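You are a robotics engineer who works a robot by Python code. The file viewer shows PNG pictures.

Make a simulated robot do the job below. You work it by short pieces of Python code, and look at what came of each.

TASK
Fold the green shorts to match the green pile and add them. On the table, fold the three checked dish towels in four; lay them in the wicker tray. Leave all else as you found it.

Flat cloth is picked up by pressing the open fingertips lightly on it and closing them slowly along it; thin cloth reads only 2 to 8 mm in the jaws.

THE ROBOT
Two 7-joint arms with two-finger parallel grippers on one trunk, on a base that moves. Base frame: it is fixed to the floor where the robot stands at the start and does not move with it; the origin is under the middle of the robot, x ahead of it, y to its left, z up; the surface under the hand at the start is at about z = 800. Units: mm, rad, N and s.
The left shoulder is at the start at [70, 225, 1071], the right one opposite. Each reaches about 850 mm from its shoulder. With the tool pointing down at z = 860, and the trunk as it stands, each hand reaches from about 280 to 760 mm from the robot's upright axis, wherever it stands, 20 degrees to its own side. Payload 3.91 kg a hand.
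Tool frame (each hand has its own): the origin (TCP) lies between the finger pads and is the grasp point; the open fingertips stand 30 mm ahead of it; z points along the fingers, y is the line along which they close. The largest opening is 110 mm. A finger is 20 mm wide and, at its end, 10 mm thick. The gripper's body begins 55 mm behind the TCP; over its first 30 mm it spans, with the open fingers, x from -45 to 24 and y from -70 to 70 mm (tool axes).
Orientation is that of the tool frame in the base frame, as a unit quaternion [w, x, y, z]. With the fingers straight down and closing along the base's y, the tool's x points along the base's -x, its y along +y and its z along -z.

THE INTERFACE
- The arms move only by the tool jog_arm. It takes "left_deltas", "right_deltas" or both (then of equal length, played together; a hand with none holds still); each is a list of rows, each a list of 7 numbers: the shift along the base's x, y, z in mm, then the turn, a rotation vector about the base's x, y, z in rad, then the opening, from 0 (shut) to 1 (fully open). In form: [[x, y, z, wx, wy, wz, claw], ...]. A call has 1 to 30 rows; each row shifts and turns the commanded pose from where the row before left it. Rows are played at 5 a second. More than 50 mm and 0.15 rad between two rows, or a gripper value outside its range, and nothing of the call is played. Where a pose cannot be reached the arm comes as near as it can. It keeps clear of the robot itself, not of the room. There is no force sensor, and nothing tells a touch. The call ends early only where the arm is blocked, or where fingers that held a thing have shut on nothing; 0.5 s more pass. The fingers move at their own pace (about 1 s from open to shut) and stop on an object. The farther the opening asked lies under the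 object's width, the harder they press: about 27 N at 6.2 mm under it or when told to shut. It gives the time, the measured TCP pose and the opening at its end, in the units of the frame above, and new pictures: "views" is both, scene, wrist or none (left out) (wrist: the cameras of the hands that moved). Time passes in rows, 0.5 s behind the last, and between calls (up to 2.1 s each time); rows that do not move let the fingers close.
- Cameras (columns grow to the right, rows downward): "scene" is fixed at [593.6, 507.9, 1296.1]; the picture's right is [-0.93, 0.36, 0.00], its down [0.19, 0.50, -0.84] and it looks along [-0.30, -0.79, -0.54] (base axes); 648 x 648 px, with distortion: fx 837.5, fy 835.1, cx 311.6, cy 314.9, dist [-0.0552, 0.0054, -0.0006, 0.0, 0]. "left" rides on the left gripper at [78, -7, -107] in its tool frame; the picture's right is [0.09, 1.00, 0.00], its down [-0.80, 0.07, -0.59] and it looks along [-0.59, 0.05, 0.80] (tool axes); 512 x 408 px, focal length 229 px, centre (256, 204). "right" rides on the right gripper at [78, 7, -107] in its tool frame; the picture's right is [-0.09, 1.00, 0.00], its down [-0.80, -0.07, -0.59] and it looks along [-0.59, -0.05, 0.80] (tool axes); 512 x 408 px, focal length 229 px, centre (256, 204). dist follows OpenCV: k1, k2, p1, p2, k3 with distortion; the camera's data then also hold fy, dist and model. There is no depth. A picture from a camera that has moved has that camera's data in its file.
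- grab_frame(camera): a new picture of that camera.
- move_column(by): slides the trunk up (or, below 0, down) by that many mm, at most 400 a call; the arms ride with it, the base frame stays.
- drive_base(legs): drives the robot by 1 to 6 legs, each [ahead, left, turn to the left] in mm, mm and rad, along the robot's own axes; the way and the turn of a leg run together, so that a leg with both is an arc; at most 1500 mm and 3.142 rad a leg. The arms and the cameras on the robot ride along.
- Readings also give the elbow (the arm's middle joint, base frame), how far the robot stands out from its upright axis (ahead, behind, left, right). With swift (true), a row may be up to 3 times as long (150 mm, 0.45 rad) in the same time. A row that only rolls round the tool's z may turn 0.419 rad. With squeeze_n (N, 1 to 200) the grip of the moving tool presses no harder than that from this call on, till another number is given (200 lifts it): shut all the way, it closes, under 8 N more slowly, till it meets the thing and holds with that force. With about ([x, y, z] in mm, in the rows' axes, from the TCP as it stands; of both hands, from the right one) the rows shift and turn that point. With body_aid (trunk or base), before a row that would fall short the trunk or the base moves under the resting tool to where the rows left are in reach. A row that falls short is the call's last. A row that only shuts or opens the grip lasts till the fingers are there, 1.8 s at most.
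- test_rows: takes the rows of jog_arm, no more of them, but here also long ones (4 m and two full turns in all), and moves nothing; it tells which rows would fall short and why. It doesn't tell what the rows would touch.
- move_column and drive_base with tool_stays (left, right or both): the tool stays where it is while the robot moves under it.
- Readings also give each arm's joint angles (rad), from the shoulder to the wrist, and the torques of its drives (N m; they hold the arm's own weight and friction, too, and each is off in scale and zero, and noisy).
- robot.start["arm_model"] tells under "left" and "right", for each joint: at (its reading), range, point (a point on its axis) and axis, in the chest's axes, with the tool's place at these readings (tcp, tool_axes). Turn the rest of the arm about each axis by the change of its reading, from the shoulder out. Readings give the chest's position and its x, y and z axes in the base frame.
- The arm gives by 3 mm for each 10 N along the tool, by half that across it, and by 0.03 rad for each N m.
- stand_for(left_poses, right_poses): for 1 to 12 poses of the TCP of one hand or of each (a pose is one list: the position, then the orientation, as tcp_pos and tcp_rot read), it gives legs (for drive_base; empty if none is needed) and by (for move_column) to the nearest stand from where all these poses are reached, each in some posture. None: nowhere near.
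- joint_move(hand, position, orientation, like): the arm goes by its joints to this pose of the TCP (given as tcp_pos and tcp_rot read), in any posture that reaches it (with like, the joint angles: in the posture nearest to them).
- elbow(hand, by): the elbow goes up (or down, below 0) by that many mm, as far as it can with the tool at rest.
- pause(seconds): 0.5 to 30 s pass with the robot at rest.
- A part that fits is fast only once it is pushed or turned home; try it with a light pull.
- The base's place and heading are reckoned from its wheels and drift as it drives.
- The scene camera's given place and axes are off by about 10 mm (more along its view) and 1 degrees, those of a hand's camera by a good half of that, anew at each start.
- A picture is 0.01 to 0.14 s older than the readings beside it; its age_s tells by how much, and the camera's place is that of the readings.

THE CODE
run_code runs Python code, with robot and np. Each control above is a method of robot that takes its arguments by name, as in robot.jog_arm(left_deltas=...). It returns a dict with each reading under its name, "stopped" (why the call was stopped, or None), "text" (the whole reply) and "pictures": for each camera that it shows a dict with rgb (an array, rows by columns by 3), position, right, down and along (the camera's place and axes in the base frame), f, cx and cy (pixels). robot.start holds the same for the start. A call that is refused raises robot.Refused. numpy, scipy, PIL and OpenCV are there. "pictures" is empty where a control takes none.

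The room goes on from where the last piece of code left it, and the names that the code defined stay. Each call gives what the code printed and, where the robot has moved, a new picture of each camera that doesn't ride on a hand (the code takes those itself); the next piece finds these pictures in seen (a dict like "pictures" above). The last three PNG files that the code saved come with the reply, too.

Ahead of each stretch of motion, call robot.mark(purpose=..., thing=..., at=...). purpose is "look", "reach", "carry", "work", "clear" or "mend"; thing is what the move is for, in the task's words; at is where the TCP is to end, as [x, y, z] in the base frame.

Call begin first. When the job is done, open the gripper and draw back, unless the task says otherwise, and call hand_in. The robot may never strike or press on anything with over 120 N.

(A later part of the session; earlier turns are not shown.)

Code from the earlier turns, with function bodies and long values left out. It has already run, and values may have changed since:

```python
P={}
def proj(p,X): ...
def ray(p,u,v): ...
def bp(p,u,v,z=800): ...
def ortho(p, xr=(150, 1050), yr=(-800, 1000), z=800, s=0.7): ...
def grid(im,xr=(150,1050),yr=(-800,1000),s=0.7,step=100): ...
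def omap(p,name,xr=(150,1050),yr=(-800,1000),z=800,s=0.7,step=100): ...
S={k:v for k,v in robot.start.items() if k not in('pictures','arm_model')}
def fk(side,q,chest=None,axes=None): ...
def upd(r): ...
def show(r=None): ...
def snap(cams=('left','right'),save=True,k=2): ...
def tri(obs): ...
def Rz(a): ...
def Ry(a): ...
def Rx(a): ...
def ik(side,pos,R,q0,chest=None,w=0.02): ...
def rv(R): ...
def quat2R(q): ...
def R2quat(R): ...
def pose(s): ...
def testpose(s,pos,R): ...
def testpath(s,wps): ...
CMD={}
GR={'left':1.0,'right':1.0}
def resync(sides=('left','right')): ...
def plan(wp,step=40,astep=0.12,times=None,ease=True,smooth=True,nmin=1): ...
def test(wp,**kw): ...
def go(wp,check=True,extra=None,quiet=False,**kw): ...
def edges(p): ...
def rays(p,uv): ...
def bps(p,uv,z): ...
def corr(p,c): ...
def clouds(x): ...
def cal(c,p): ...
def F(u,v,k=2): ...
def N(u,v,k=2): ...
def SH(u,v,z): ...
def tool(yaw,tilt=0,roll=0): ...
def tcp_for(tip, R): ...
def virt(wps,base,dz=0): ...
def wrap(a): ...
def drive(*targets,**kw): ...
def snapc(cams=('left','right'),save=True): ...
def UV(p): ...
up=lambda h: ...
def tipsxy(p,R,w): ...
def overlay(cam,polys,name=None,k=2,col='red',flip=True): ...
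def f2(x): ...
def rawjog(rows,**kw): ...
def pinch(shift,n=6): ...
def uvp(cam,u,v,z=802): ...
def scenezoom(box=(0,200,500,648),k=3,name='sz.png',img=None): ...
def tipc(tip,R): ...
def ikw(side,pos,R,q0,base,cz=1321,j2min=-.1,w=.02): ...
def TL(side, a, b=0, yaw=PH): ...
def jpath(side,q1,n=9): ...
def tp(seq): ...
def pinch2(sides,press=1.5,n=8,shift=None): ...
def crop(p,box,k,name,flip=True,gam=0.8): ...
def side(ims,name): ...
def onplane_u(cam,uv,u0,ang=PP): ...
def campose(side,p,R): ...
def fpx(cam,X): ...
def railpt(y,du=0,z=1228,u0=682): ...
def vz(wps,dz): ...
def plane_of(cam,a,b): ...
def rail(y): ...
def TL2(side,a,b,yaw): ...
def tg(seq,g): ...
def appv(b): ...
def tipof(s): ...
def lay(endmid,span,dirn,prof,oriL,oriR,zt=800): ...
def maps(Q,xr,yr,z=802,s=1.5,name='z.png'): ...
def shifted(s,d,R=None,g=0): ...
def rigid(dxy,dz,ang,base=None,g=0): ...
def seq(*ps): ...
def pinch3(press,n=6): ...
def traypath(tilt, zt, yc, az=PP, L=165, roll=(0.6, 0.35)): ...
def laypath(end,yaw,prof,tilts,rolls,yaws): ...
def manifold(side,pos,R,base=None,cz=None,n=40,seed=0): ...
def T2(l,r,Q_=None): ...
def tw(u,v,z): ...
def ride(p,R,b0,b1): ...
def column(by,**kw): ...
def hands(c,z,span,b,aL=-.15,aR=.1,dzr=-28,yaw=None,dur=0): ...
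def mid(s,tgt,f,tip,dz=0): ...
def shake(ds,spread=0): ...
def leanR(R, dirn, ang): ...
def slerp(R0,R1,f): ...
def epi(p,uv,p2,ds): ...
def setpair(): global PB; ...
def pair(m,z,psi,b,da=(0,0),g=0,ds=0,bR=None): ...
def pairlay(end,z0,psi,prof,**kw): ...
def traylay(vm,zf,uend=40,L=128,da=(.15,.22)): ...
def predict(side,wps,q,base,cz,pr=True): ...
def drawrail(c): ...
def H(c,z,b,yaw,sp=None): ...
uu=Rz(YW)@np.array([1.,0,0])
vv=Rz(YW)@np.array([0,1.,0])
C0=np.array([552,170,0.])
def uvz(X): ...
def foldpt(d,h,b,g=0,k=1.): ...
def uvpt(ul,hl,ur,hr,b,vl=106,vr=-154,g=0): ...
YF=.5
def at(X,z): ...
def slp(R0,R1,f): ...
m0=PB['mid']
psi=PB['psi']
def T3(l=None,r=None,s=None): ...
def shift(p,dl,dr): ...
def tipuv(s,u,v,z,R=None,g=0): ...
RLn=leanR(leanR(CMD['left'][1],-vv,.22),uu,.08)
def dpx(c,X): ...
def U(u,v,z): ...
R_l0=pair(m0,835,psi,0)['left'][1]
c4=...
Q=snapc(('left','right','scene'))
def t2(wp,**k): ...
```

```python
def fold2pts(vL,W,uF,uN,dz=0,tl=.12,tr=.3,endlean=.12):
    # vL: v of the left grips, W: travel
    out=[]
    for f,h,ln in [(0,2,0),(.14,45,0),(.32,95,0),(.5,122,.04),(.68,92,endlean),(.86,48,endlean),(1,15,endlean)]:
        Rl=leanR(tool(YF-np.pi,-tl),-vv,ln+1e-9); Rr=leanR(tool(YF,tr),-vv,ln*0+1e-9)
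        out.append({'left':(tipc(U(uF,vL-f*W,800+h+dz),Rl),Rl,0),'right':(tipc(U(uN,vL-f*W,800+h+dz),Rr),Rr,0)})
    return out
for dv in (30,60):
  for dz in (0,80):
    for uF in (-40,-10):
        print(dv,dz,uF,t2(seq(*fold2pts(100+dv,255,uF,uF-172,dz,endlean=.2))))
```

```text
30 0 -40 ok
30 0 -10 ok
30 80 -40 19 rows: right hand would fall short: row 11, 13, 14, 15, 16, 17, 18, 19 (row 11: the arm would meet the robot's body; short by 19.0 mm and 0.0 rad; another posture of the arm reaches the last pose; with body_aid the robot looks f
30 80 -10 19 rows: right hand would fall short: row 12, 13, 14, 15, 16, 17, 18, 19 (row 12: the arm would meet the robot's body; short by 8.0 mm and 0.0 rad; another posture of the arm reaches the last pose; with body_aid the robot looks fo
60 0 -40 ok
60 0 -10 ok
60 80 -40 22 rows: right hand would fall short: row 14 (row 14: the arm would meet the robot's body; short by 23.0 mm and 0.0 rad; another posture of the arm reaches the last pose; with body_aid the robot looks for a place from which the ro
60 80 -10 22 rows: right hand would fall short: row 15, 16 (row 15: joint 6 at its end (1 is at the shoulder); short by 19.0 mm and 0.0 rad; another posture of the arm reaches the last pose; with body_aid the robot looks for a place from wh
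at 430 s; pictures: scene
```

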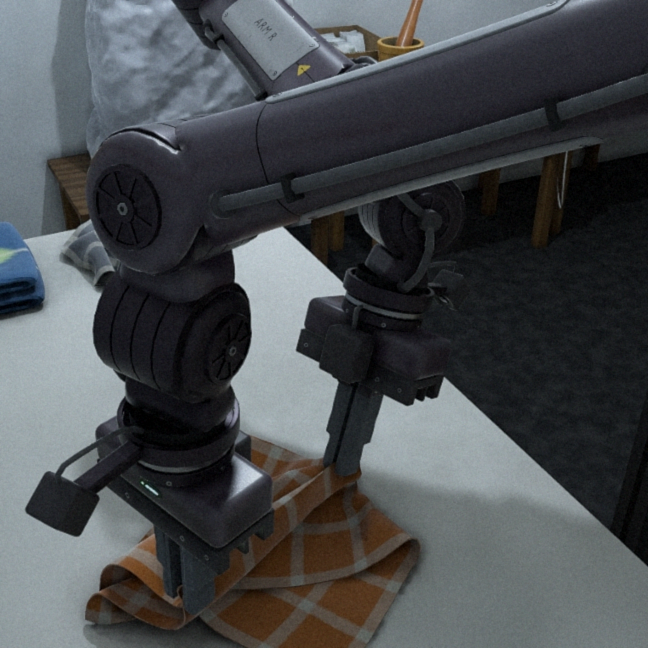

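```python
YS=.7
RLs=TL2('left',-.15,0,YS); RRs=TL2('right',.15,0,YS)
Rl0=CMD['left'][1]; Rr0=CMD['right'][1]
L=[tipuv('left',-28,-38,868),tipuv('left',-36,-45,932,R=R_l0),tipuv('left',-120,-15,932,R=slp(R_l0,RLs,.15)),tipuv('left',-150,0,868,R=slp(R_l0,RLs,.25)),tipuv('left',-150,0,866,R=slp(R_l0,RLs,.25),g=.3),tipuv('left',-140,20,915,R=slp(R_l0,RLs,.45),g=.3),tipuv('left',-70,66,900,R=RLs,g=.3)]
Rr_=[tipuv('right',-198,-42,842,g=.3),tipuv('right',-200,-110,915,R=slp(Rr0,RRs,.1),g=.3),tipuv('right',-170,-215,935,R=slp(Rr0,RRs,.35),g=.3),tipuv('right',-110,-225,935,R=slp(Rr0,RRs,.6),g=.3),tipuv('right',-80,-205,930,R=slp(Rr0,RRs,.75),g=.3),tipuv('right',-50,-170,920,R=slp(Rr0,RRs,.9),g=.3),tipuv('right',-32,-112,900,R=RRs,g=.3)]
WP={'left':L,'right':Rr_}; TM=[3,3,4,3.5,2.5,2.5,7]
print(t2(WP,times=TM,ease=False))
rows,poses=plan(WP,times=TM,ease=False); print([round(float(np.linalg.norm(a[0]-b[0]))) for a,b in zip(poses['left'],poses['right'])])
for s in ('left','right'): predict(s,WP[s],S[s+'_joint angles'],S['robot x, y, heading'],S['chest position'][2])
```

```text
ok
[182, 182, 182, 183, 184, 187, 186, 188, 198, 211, 218, 228, 239, 243, 239, 233, 225, 218, 216, 214, 211, 207, 202, 198, 194, 191]
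left [545. 124. 898.] [ 1.53 -0.09 -2.03  1.   -1.12  0.2  -0.18] 0.0 [ 324.  298. 1268.]
left [542. 113. 962.] [ 1.65 -0.12 -1.97  1.03 -1.25  0.28 -0.16] 0.0 [ 325.  288. 1304.]
left [454. 100. 962.] [ 1.63  0.08 -1.85  1.5  -1.28  0.09  0.36] 0.0 [ 315.  346. 1300.]
left [420.  99. 898.] [ 1.49  0.11 -1.9   1.56 -1.19 -0.06  0.56] 0.0 [ 311.  357. 1258.]
left [420.  99. 896.] [ 1.49  0.11 -1.9   1.56 -1.19 -0.06  0.55] 0.0 [ 311.  356. 1257.]
left [419. 123. 945.] [ 1.54  0.25 -1.79  1.69 -1.27 -0.04  0.9 ] 0.0 [ 297.  394. 1273.]
left [456. 198. 930.] [ 1.42  0.47 -1.7   1.66 -1.24 -0.15  1.6 ] 0.0 [ 259.  450. 1244.]
right [389.  33. 870.] [ 1.01  0.74 -1.62  2.1  -1.14 -0.88  2.48] 0.0 [ 383. -298. 1161.]
right [421. -28. 943.] [ 1.15  1.04 -1.5   2.29 -1.22 -0.59  2.25] 0.0 [ 357. -370. 1220.]
right [ 501. -107.  964.] [ 1.23  1.27 -1.44  2.07 -1.15 -0.19  1.43] 0.0 [ 314. -415. 1254.]
right [562. -87. 964.] [ 1.34  1.04 -1.48  1.71 -1.27 -0.03  0.91] 0.0 [ 367. -366. 1250.]
right [581. -54. 959.] [ 1.39  0.86 -1.53  1.53 -1.32  0.02  0.66] 0.0 [ 399. -322. 1250.]
right [592.  -8. 950.] [ 1.43  0.64 -1.6   1.33 -1.35  0.07  0.42] 0.0 [ 426. -264. 1252.]
right [581.  53. 930.] [ 1.43  0.44 -1.66  1.19 -1.34  0.08  0.31] 0.0 [ 439. -203. 1245.]
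at 430 s; pictures: scene
```

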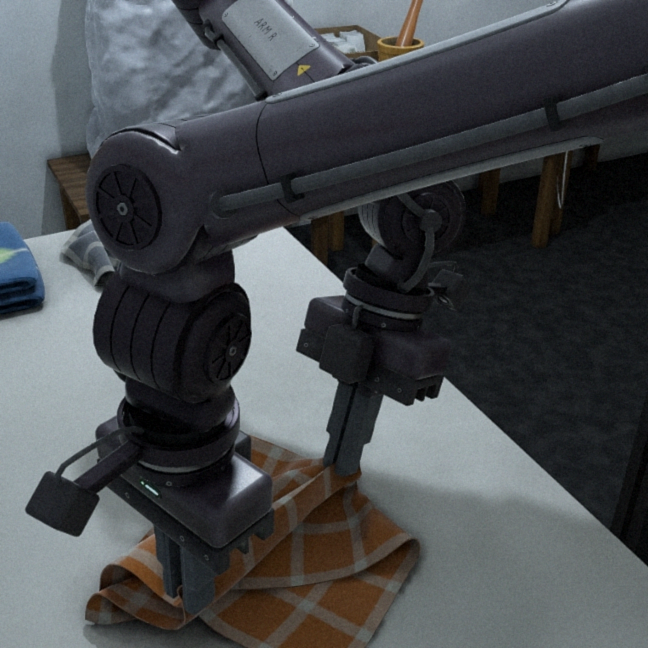

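```python
robot.mark(purpose='mend',thing='orange checked dish towel',at=[float(x) for x in L[3][0]])
go({s:WP[s][:4] for s in WP},times=TM[:4],ease=False)
Q=snapc(('left','right','scene'))
```

```text
left 14 rows; at [420.2 101.6 897.6] err [-0.1  2.2 -0.4] rot [-0.002  0.001  0.001] w 2.8 q [1.532, 0.122, -1.936, 1.609, -1.159, -0.042, 0.592]
right 14 rows; at [562.4 -88.  962.7] err [ 0.5 -0.9 -1.5] rot [ 0.006  0.005 -0.003] w 33.0 q [1.325, 1.052, -1.461, 1.74, -1.269, -0.031, 0.922]
at 434 s; pictures: scene, left.png, right.png, scene.png
```

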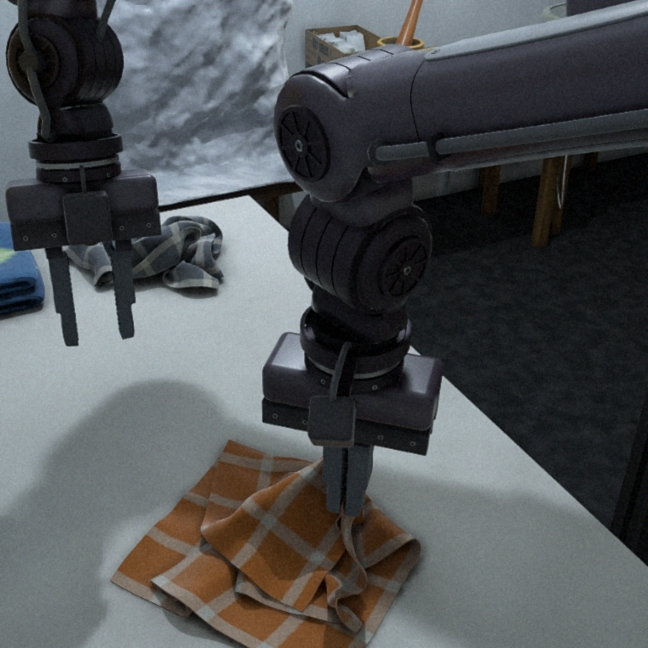

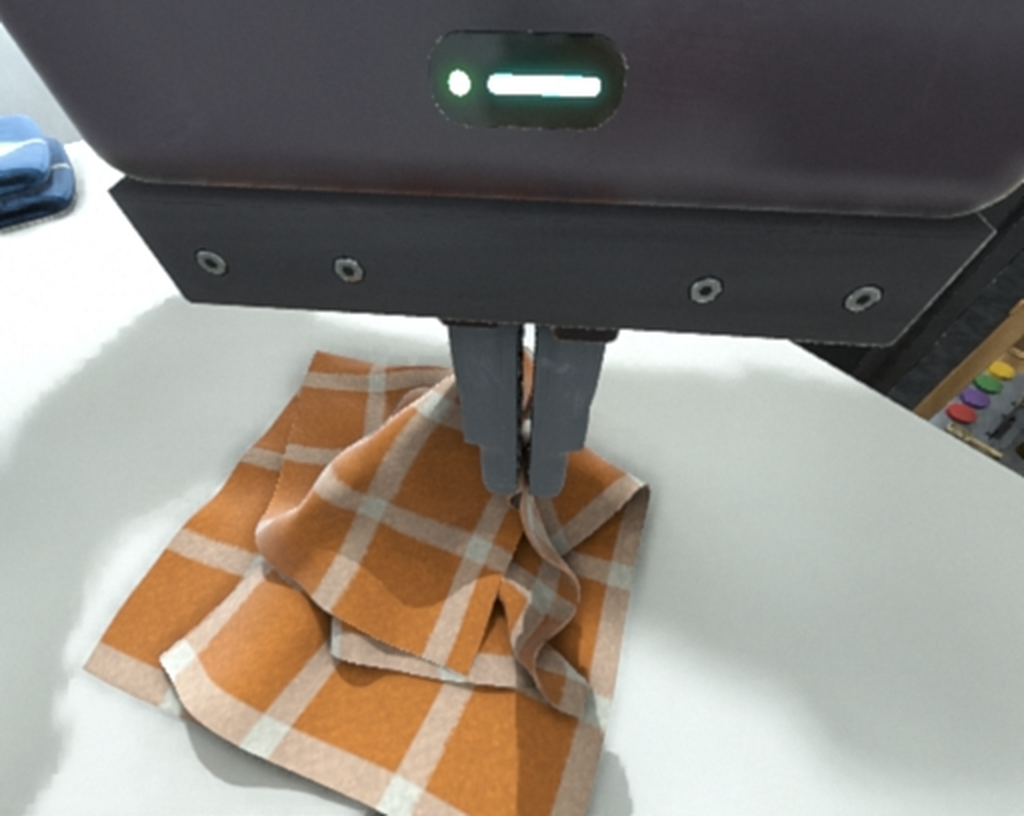

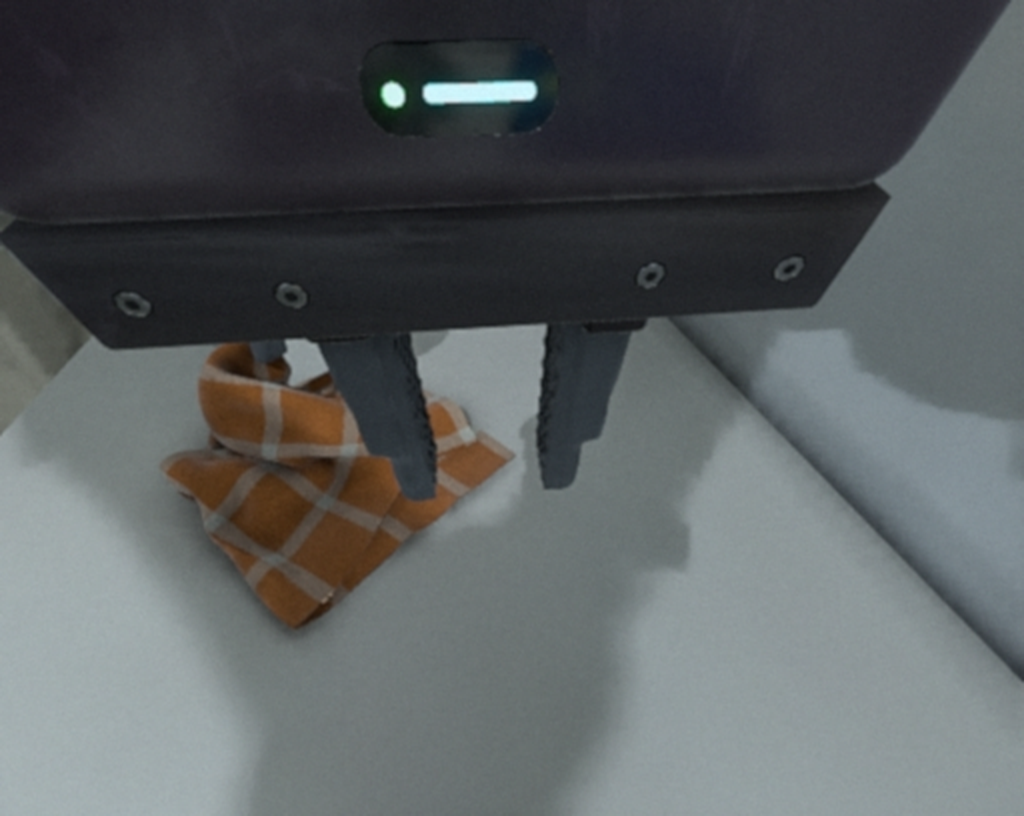

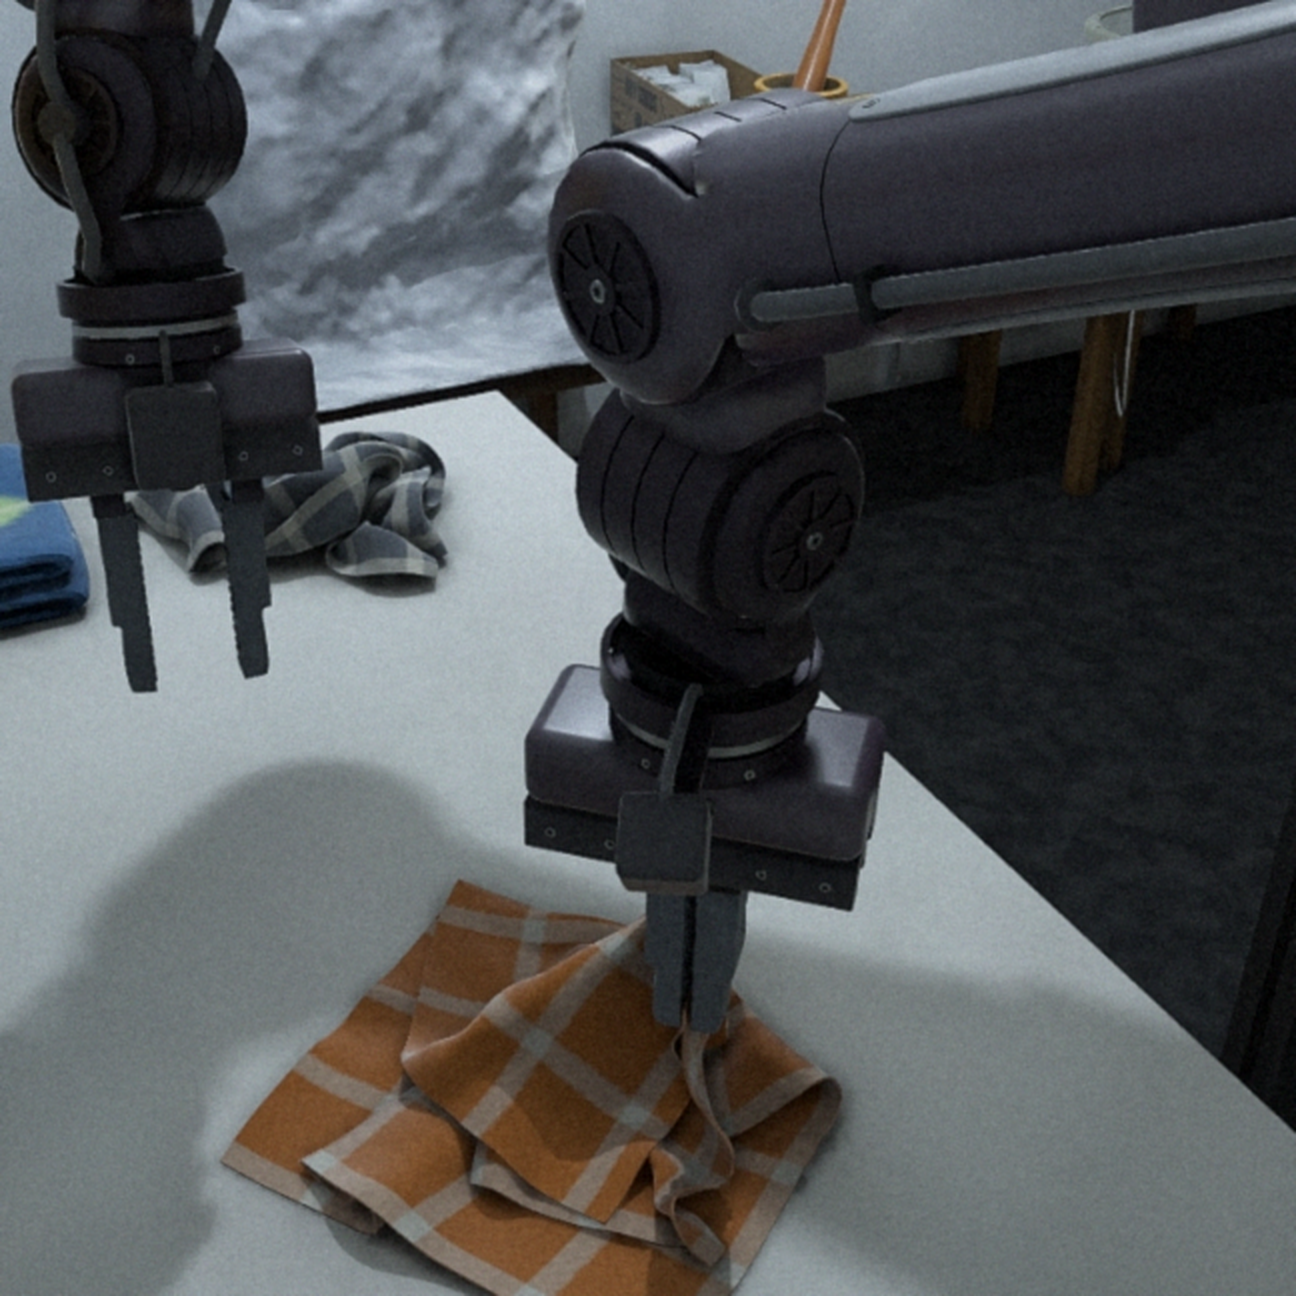

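```python
robot.mark(purpose='mend',thing='orange checked dish towel',at=[float(x) for x in L[-1][0]])
go({s:WP[s][4:] for s in WP},times=TM[4:],ease=False)
Q=snapc(('left','right','scene'))
```

```text
left 12 rows; at [456.1 199.3 930.2] err [0.1 1.5 0.5] rot [0.003 0.003 0.002] w 33.5 q [1.478, 0.48, -1.754, 1.702, -1.208, -0.126, 1.641]
right 12 rows; at [580.6  51.8 929.4] err [ 0.1 -1.1 -0.3] rot [ 0.004  0.012 -0.003] w 33.0 q [1.518, 0.452, -1.801, 1.264, -1.257, 0.178, 0.391]
at 438 s; pictures: scene, left.png, right.png, scene.png
```

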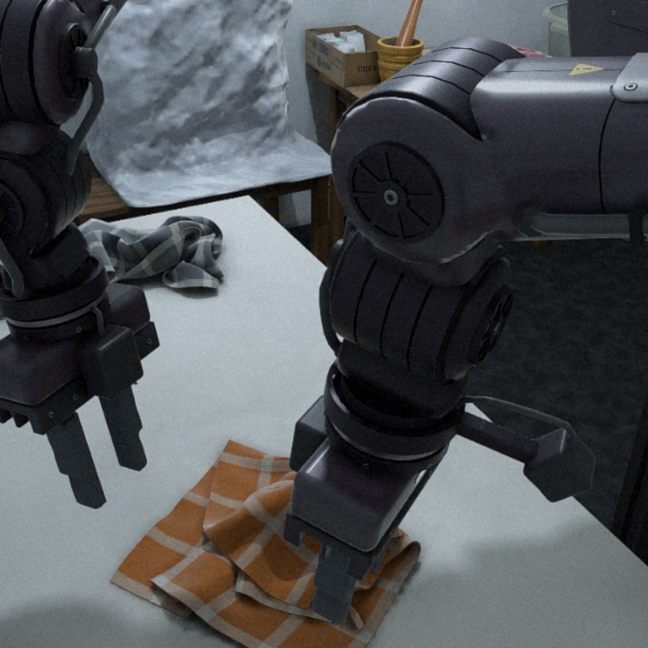

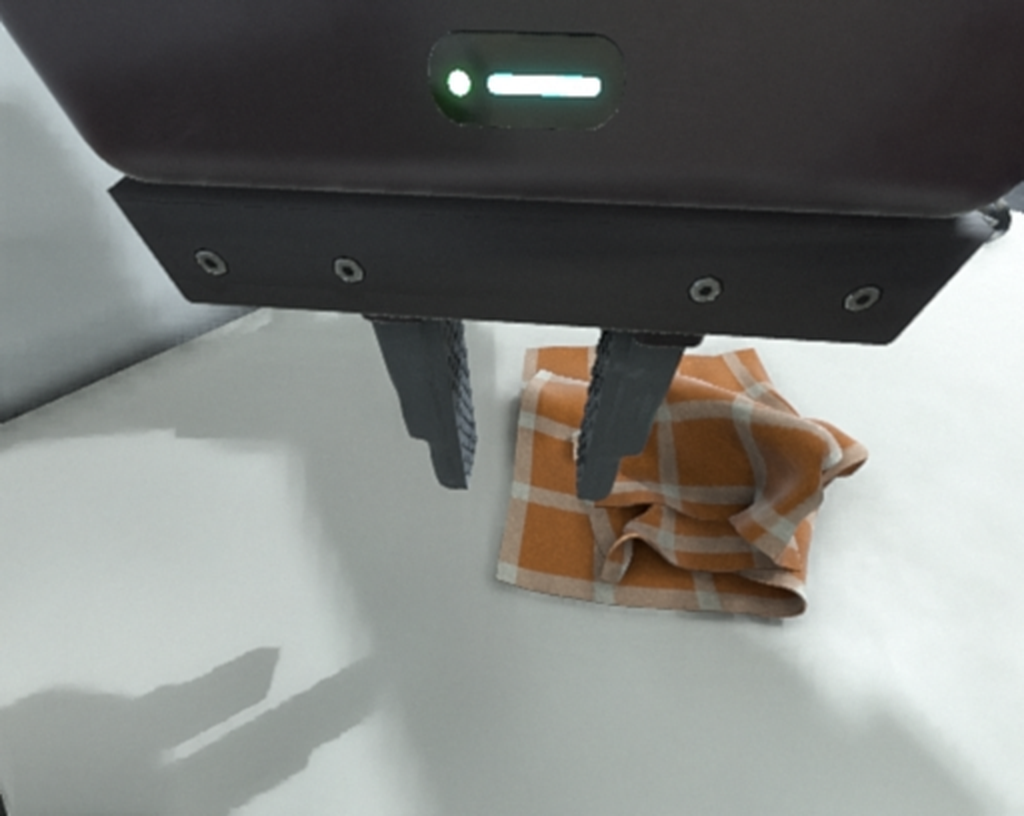

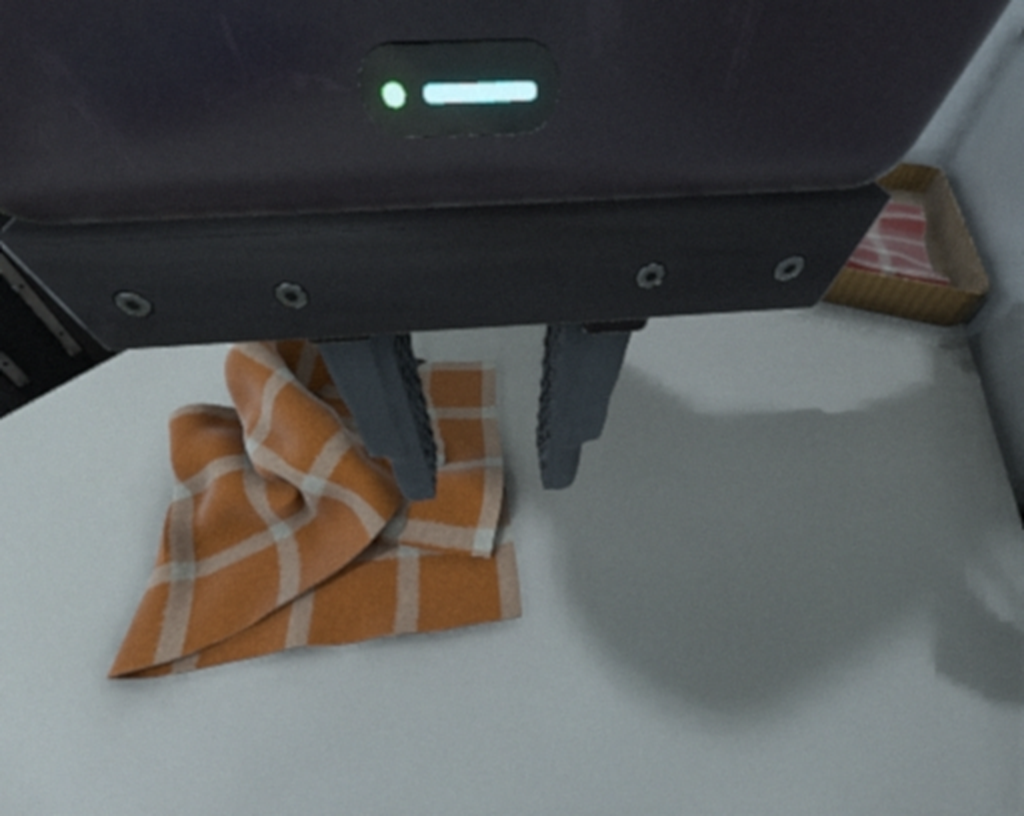

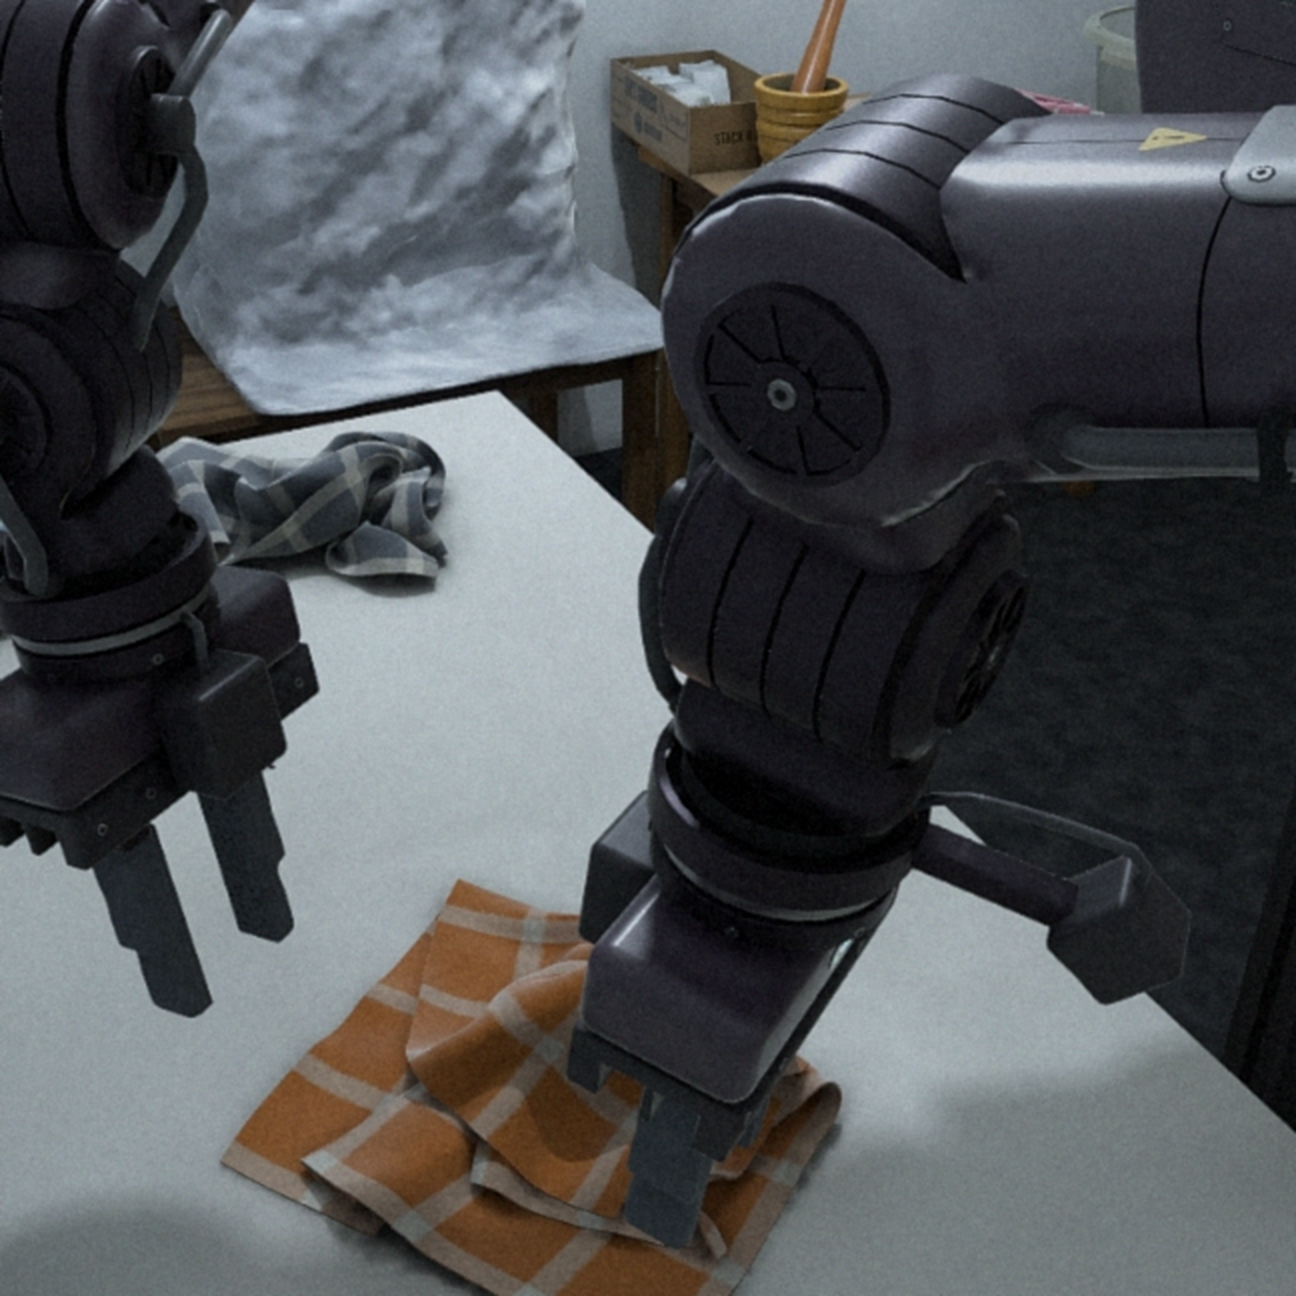

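```python
cL=bp(Q['left'],*F(496,578),z=801); hL=bp(Q['left'],*F(511,488),z=801); sL=bp(Q['left'],*F(603,603),z=801); tL=bp(Q['left'],*F(600,577),z=806)
cR=bp(Q['right'],*F(521,616),z=801); hR=bp(Q['right'],*F(513,543),z=801); sR=bp(Q['right'],*F(405,632),z=801); aR_=bp(Q['right'],*F(483,556),z=815)
for n,x in zip('cL hL sL tL cR hR sR aR'.split(),(cL,hL,sL,tL,cR,hR,sR,aR_)): print(n,x.round(1),uvz(x))
print(np.arctan2(*(cL-sL)[[1,0]]),np.arctan2(*(cL-hL)[[1,0]])-np.pi/2,np.arctan2(*(cR-sR)[[1,0]]),np.arctan2(*(hR-cR)[[1,0]])-np.pi/2)
print(T2((541,377),(483,552)), T2((496,578),(495,364)), T2((527,349),(521,616)))
```

```text
cL [471.8 199.4 801. ] [-56.  64. 801.]
hL [505.6 156.3 801. ] [-47.  10. 801.]
sL [426.9 170.8 801. ] [-109.   61.  801.]
tL [435.  163.9 806. ] [-106.   51.  806.]
cR [594.2  53.6 801. ] [ -19. -122.  801.]
hR [569.9  82.6 801. ] [-26. -85. 801.]
sR [554.   17.7 801. ] [ -71. -135.  801.]
aR [566.3  62.4 815. ] [ -39. -101.  815.]
0.5685547891583791 0.6643691410132901 0.7283196495518622 0.6989499959991887
(array([560.6,  70.5, 800.7]), [array([-0.8, -0. ]), array([-1.1,  0.1])]) (array([472.5, 199.5, 800.1]), [array([0.5, 0.1]), array([ 0.4, -0. ])]) (array([593.6,  53.8, 799.5]), [array([0.2, 0. ]), array([ 0.4, -0.1])])
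at 438 s; pictures: none, as the robot has not moved
```

```python
def ev(y): return Rz(y)@np.array([1.,0,0]),Rz(y)@np.array([0,1.,0])
def scoop(dirs,press=2.4,sh=8,n=6):
    rows={}
    for s,d in dirs.items():
        g=np.linspace(GR[s],0,n+1)[1:]; p=press[s] if isinstance(press,dict) else press
        rows[s]=[list(-up(p))+[0,0,0,GR[s]]]+[list(np.array(d)*sh/n)+[0,0,0,x] for x in g]+[[0,0,0,0,0,0,0]]
    return rawjog(rows)
uL,vL=ev(.63); uR,vR=ev(.71)
RLs=TL2('left',-.12,0,.63); RRs=TL2('right',.03,0,.71)
gL=tcp_for(at(cL-10.5*uL-6*vL,800.8),RLs); gR=tcp_for(at(cR-10.5*uR+12*vR,801.0),RRs); print(gL,gR)
WP={'left':[(gL+up(25),RLs,.28),(gL+up(5),RLs,.28),(gL,RLs,.28)],'right':[(gR+up(25),RRs,.28),(gR+up(5),RRs,.28),(gR,RRs,.28)]}
robot.mark(purpose='mend',thing='orange checked dish towel',at=[float(x) for x in gL])
go(WP,times=[3,1.5,1.2],ease=False)
Q=snapc(('left','right'))
```

```text
[470.542 183.291 831.781] [579.036  55.146 830.987]
left 6 rows; at [469.6 185.1 832.8] err [-0.9  1.8  1. ] rot [-0.002 -0.     0.004] w 30.5 q [1.333, 0.325, -1.873, 1.428, -1.04, -0.162, 1.456]
right 6 rows; at [578.6  54.  832.1] err [-0.4 -1.1  1.1] rot [0.003 0.004 0.001] w 30.0 q [1.365, 0.325, -1.895, 1.105, -1.121, 0.024, 0.363]
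at 439 s; pictures: scene, left.png, right.png
```

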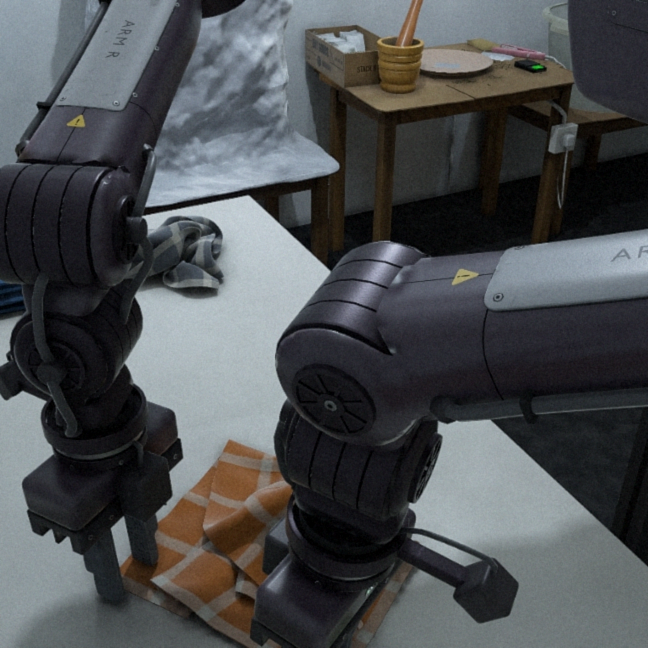

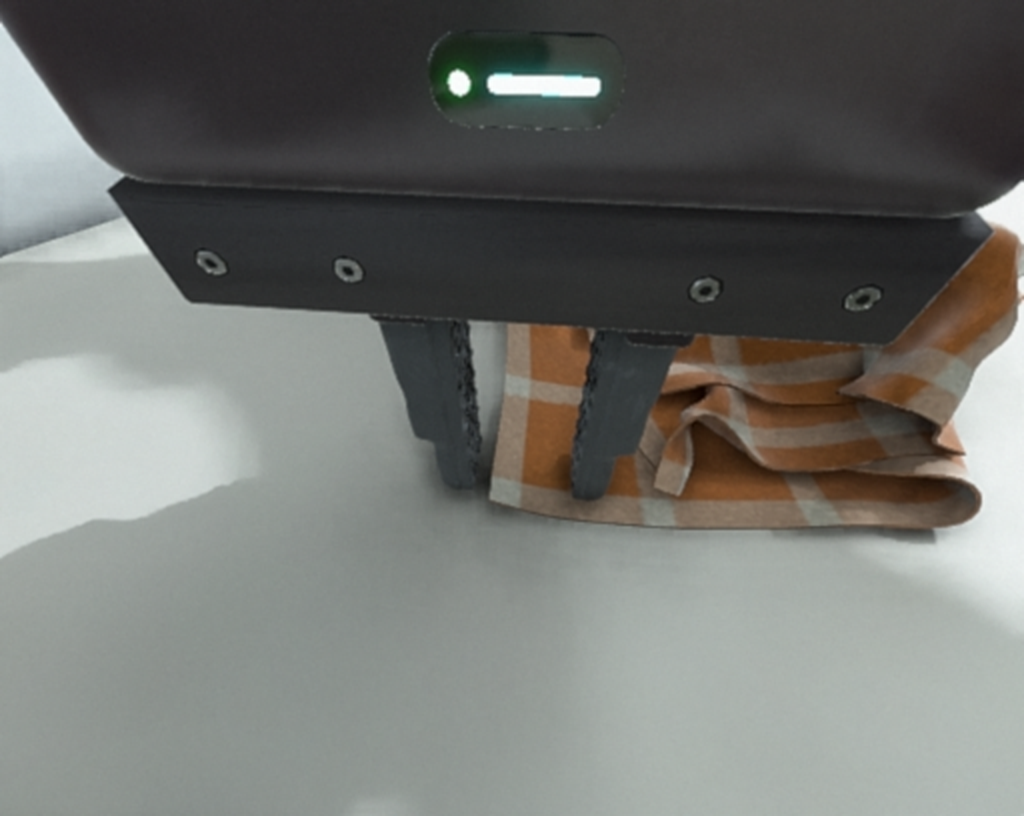

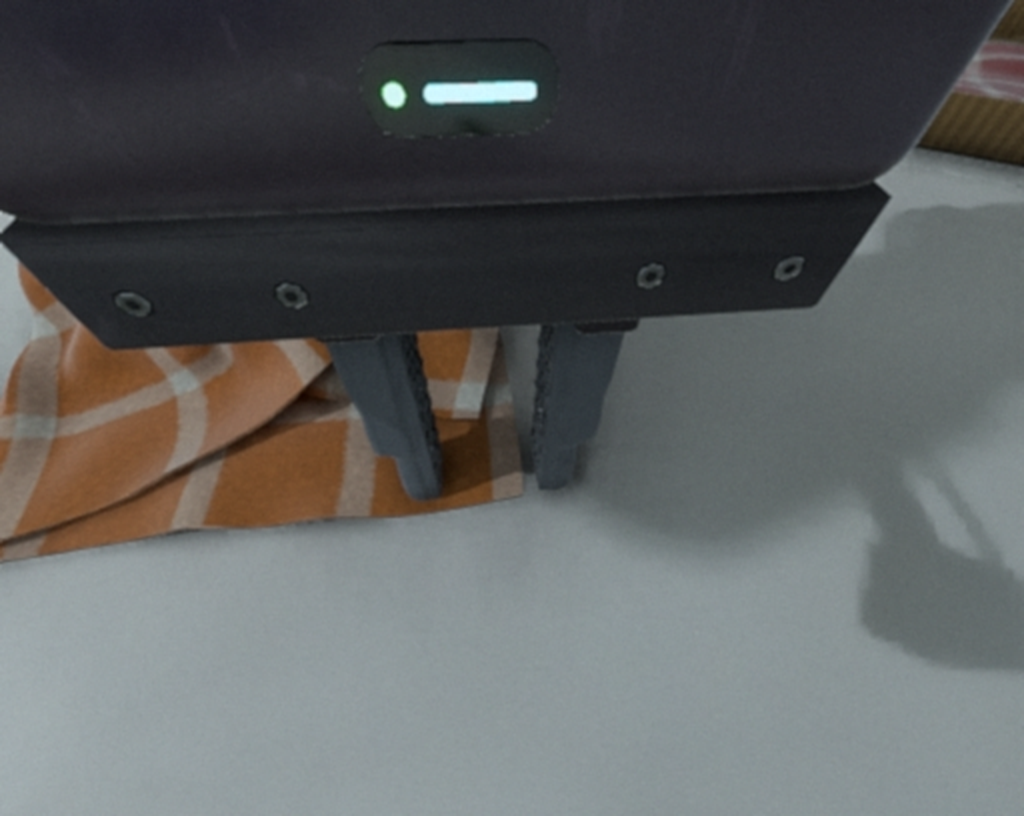

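```python
r=scoop({'left':-uL,'right':-uR})
Q=snapc(('left','right'))
```

```text
left at [464.7 180.8 832.5] err [0.6 2.2 3.1] w 2.2 stopped None
right at [574.1  50.7 832.1] err [1.1 0.8 3.5] w 2.8 stopped None
at 441 s; pictures: scene, left.png, right.png
```

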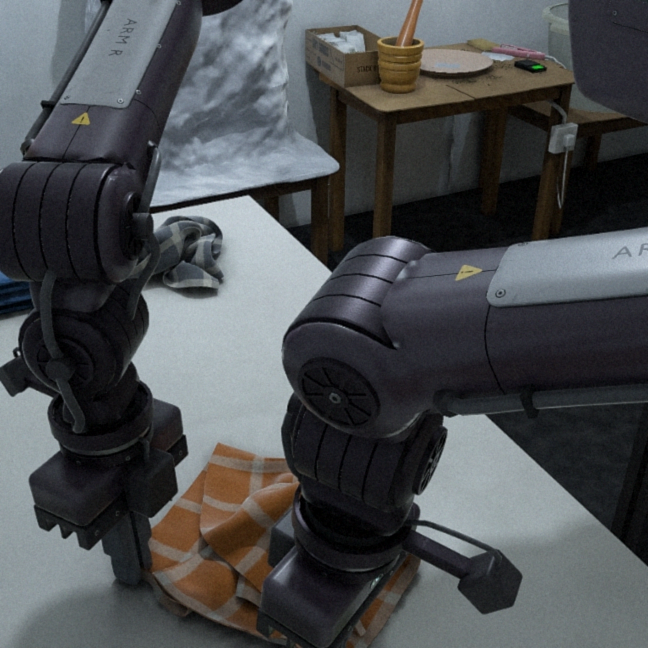

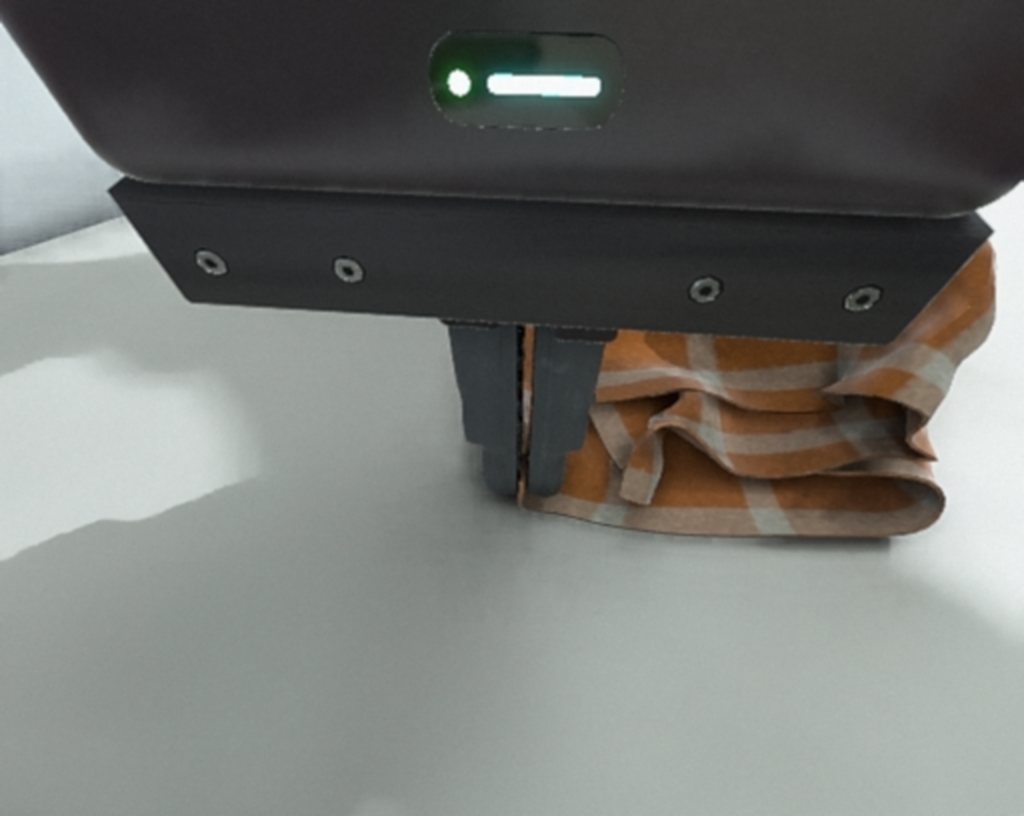

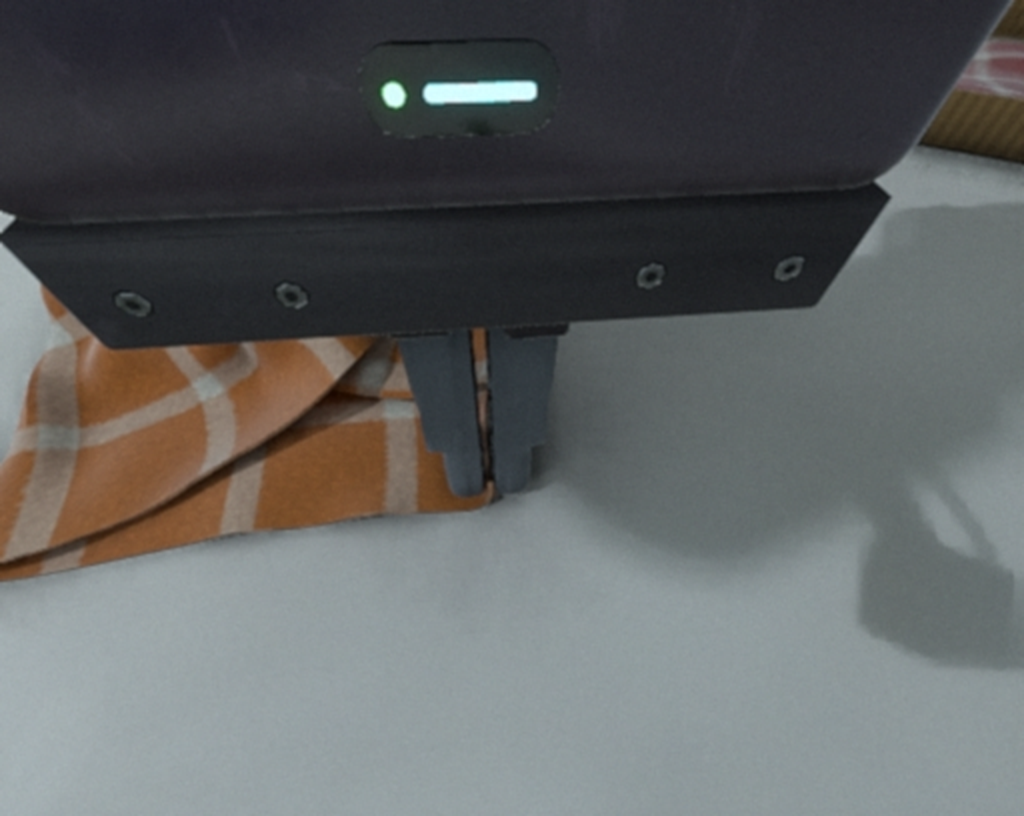

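```python
C1=C0+45*vv
def hh(d,h,b,span=264,yaw=.5,c=None): return hands((C1 if c is None else c)-d*uu,800+h,span,b,aL=-.1,aR=.12,dzr=0,yaw=yaw)
LF=[hands(C0-55*uu-22*vv,900,205,.1,aL=-.11,aR=.07,dzr=0,yaw=.62),hands(C0-40*uu+10*vv,1050,250,.5,aL=-.1,aR=.12,dzr=0,yaw=.55),hh(-10,416,1.0)]
DR=[hh(35,386,.92),hh(85,352,.8),hh(165,275,.6),hh(235,200,.42),hh(262,168,.36)]
FO=[hh(205,150,.2),hh(130,85,.05),hh(70,35,-.05),hh(35,13,-.08)]
print(t2(seq(*LF),step=35)); print(t2(seq(*LF,*DR),step=100,astep=.14)); print(t2(seq(*LF,*DR,*FO),step=100,astep=.14))
for s in ('left','right'): predict(s,[p[s] for p in LF+DR+FO],S[s+'_joint angles'],S['robot x, y, heading'],S['chest position'][2])
```

```text
ok
27 rows: left hand would fall short: row 19, 20, 21, 22, 23, 24, 25, 26, 27 (row 19: joint 4, 5 at its end (1 is at the shoulder); short by 12.0 mm and 0.017 rad; the last pose is in reach with the trunk moved by 100.0 mm; with bo
34 rows: left hand would fall short: row 10, 11, 12, 13, 14, 15 (row 10: joint 4, 5 at its end (1 is at the shoulder); short by 52.0 mm and 0.105 rad; another posture of the arm reaches the last pose; with body_aid the robot looks
left [450. 209. 930.] [ 1.5   0.46 -1.8   1.73 -1.21 -0.2   1.59] 0.0 [ 263.  450. 1264.]
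left [ 433.  261. 1076.] [ 1.82  0.64 -1.73  2.16 -1.47 -0.34  1.77] 0.0 [ 221.  486. 1345.]
left [ 452.  321. 1232.] [ 2.29  0.77 -1.85  2.33 -1.47 -0.47  1.71] 0.0 [ 145.  499. 1432.]
left [ 414.  300. 1204.] [ 2.36  0.71 -1.91  2.45 -1.47 -0.36  1.9 ] 0.0 [ 146.  484. 1453.]
left [ 372.  277. 1173.] [ 2.36  0.63 -1.88  2.51 -1.47 -0.21  2.04] 7.1 [ 160.  468. 1462.]
left [ 306.  241. 1100.] [ 2.17  0.43 -1.85  2.51 -1.47 -0.1   2.27] 26.2 [ 225.  429. 1440.]
left [ 249.  209. 1027.] [ 1.9   0.24 -1.91  2.51 -1.47 -0.23  2.49] 30.2 [ 284.  389. 1377.]
left [227. 197. 996.] [ 1.78  0.16 -1.97  2.51 -1.47 -0.35  2.58] 27.1 [ 302.  371. 1342.]
left [281. 227. 979.] [ 1.81  0.67 -2.03  2.48 -1.22 -0.34  1.97] 0.0 [ 215.  494. 1336.]
left [350. 265. 915.] [ 1.69  0.73 -2.12  2.08 -1.01 -0.18  1.51] 0.0 [ 204.  507. 1305.]
left [406. 295. 865.] [ 1.59  0.63 -2.15  1.72 -0.93  0.02  1.3 ] 0.0 [ 227.  489. 1281.]
left [437. 312. 843.] [ 1.54  0.56 -2.16  1.51 -0.9   0.13  1.21] 0.0 [ 243.  472. 1268.]
right [573.  37. 930.] [ 1.5   0.56 -1.78  1.45 -1.2  -0.01  0.53] 0.0 [ 435. -238. 1264.]
right [ 567.   43. 1076.] [ 1.66  0.87 -1.61  1.93 -1.14 -0.19  0.71] 0.0 [ 399. -325. 1304.]
right [ 582.   83. 1232.] [ 1.8   0.91 -1.47  2.1  -1.03 -0.45  0.79] 0.0 [ 388. -337. 1334.]
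right [ 544.   62. 1204.] [ 1.8   0.97 -1.47  2.23 -1.11 -0.42  0.9 ] 0.0 [ 377. -352. 1330.]
right [ 502.   40. 1173.] [ 1.81  1.02 -1.48  2.35 -1.2  -0.35  1.01] 0.0 [ 368. -364. 1328.]
right [ 436.    3. 1100.] [ 1.6   1.09 -1.41  2.51 -1.32 -0.34  1.1 ] 0.2 [ 359. -378. 1294.]
right [ 379.  -28. 1027.] [ 1.07  1.08 -1.12  2.51 -1.47 -0.41  1.05] 11.8 [ 347. -380. 1219.]
right [356. -40. 996.] [ 0.85  1.09 -1.04  2.51 -1.47 -0.49  0.99] 12.9 [ 328. -387. 1193.]
right [410. -11. 979.] [ 1.13  0.94 -1.27  2.26 -1.47 -0.34  0.98] 0.0 [ 373. -348. 1209.]
right [480.  27. 915.] [ 1.13  0.69 -1.36  1.73 -1.42 -0.29  0.73] 0.0 [ 404. -281. 1186.]
right [535.  58. 865.] [ 1.16  0.43 -1.44  1.23 -1.38 -0.2   0.5 ] 0.0 [ 421. -207. 1177.]
right [567.  75. 843.] [ 1.19  0.26 -1.5   0.89 -1.35 -0.12  0.35] 0.0 [ 423. -154. 1178.]
at 441 s; pictures: scene
```

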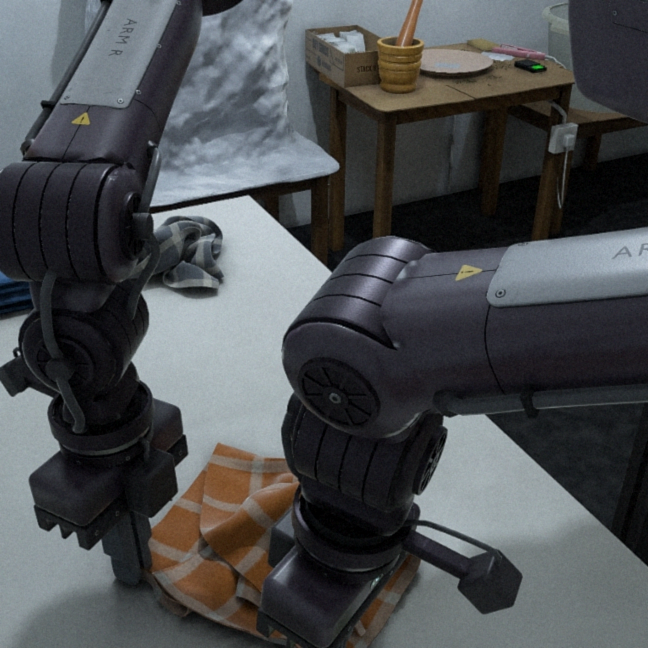

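```python
LF=[hands(C0-55*uu-22*vv,900,205,.1,aL=-.11,aR=.07,dzr=0,yaw=.62),hands(C0-35*uu+15*vv,1020,255,.5,aL=-.1,aR=.12,dzr=0,yaw=.55),hh(-10,316,.8)]
TOP=hh(-10,416,.8)
DR=[hh(35,386,.72),hh(85,352,.6),hh(165,275,.36),hh(235,200,.2),hh(262,168,.15)]
FO=[hh(205,150,.08),hh(130,85,0),hh(70,35,-.05),hh(35,13,-.05)]
def sink(p,dz): return {s:(p[s][0]-up(dz),p[s][1],p[s][2]) for s in p}
allp=LF+[sink(p,100) for p in DR+FO]
print(t2(seq(*LF),step=35)); print(t2(seq(*allp),step=48,astep=.14))
for s in ('left','right'): predict(s,[p[s] for p in allp],S[s+'_joint angles'],S['robot x, y, heading'],S['chest position'][2])
```

```text
ok
ok
left [450. 209. 930.] [ 1.5   0.46 -1.8   1.73 -1.21 -0.2   1.59] 0.0 [ 263.  450. 1264.]
left [ 434.  270. 1046.] [ 1.75  0.67 -1.77  2.14 -1.41 -0.43  1.73] 0.0 [ 218.  493. 1327.]
left [ 456.  322. 1137.] [ 1.9   0.83 -1.72  2.25 -1.45 -0.57  1.59] 0.0 [ 171.  520. 1354.]
left [ 418.  302. 1108.] [ 1.93  0.79 -1.8   2.35 -1.47 -0.52  1.75] 0.0 [ 178.  513. 1362.]
left [ 376.  279. 1077.] [ 1.92  0.75 -1.83  2.44 -1.47 -0.45  1.89] 0.0 [ 190.  506. 1361.]
left [ 312.  244. 1003.] [ 1.75  0.7  -1.9   2.48 -1.38 -0.44  1.98] 0.0 [ 211.  499. 1324.]
left [254. 212. 929.] [ 1.54  0.63 -2.02  2.43 -1.26 -0.58  1.98] 0.0 [ 229.  486. 1271.]
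left [232. 200. 898.] [ 1.45  0.6  -2.08  2.39 -1.19 -0.66  1.94] 0.0 [ 233.  480. 1245.]
left [284. 229. 880.] [ 1.47  0.72 -2.07  2.21 -1.04 -0.47  1.62] 0.0 [ 205.  505. 1253.]
left [352. 266. 815.] [ 1.39  0.67 -2.1   1.82 -0.88 -0.26  1.31] 0.0 [ 213.  495. 1233.]
left [406. 295. 765.] [ 1.32  0.54 -2.11  1.45 -0.81 -0.05  1.15] 0.0 [ 236.  467. 1209.]
left [436. 312. 743.] [ 1.27  0.46 -2.12  1.24 -0.78  0.04  1.08] 0.0 [ 248.  446. 1196.]
right [573.  37. 930.] [ 1.5   0.56 -1.78  1.45 -1.2  -0.01  0.53] 0.0 [ 435. -238. 1264.]
right [ 570.   47. 1046.] [ 1.61  0.86 -1.64  1.9  -1.07 -0.23  0.68] 0.0 [ 403. -321. 1293.]
right [ 585.   85. 1137.] [ 1.69  0.85 -1.57  2.01 -1.01 -0.42  0.76] 0.0 [ 402. -320. 1311.]
right [ 547.   64. 1108.] [ 1.67  0.91 -1.58  2.12 -1.06 -0.42  0.84] 0.0 [ 393. -335. 1306.]
right [ 506.   42. 1077.] [ 1.65  0.95 -1.61  2.22 -1.13 -0.38  0.92] 0.0 [ 387. -345. 1301.]
right [ 441.    6. 1003.] [ 1.56  0.97 -1.7   2.29 -1.18 -0.34  0.98] 0.0 [ 383. -351. 1281.]
right [384. -25. 929.] [ 1.41  1.   -1.82  2.3  -1.11 -0.42  0.94] 0.0 [ 375. -357. 1253.]
right [362. -37. 897.] [ 1.34  1.   -1.88  2.28 -1.05 -0.46  0.89] 0.0 [ 371. -360. 1240.]
right [413.  -9. 880.] [ 1.35  0.84 -1.84  2.02 -1.09 -0.3   0.86] 0.0 [ 399. -318. 1233.]
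right [481.  28. 815.] [ 1.28  0.57 -1.86  1.53 -1.03 -0.13  0.69] 0.0 [ 422. -245. 1204.]
right [535.  58. 765.] [ 1.22  0.29 -1.92  1.01 -1.    0.07  0.53] 0.0 [ 424. -164. 1178.]
right [566.  74. 743.] [ 1.17  0.08 -2.    0.64 -0.97  0.23  0.44] 0.0 [ 409. -106. 1162.]
at 441 s; pictures: scene
```

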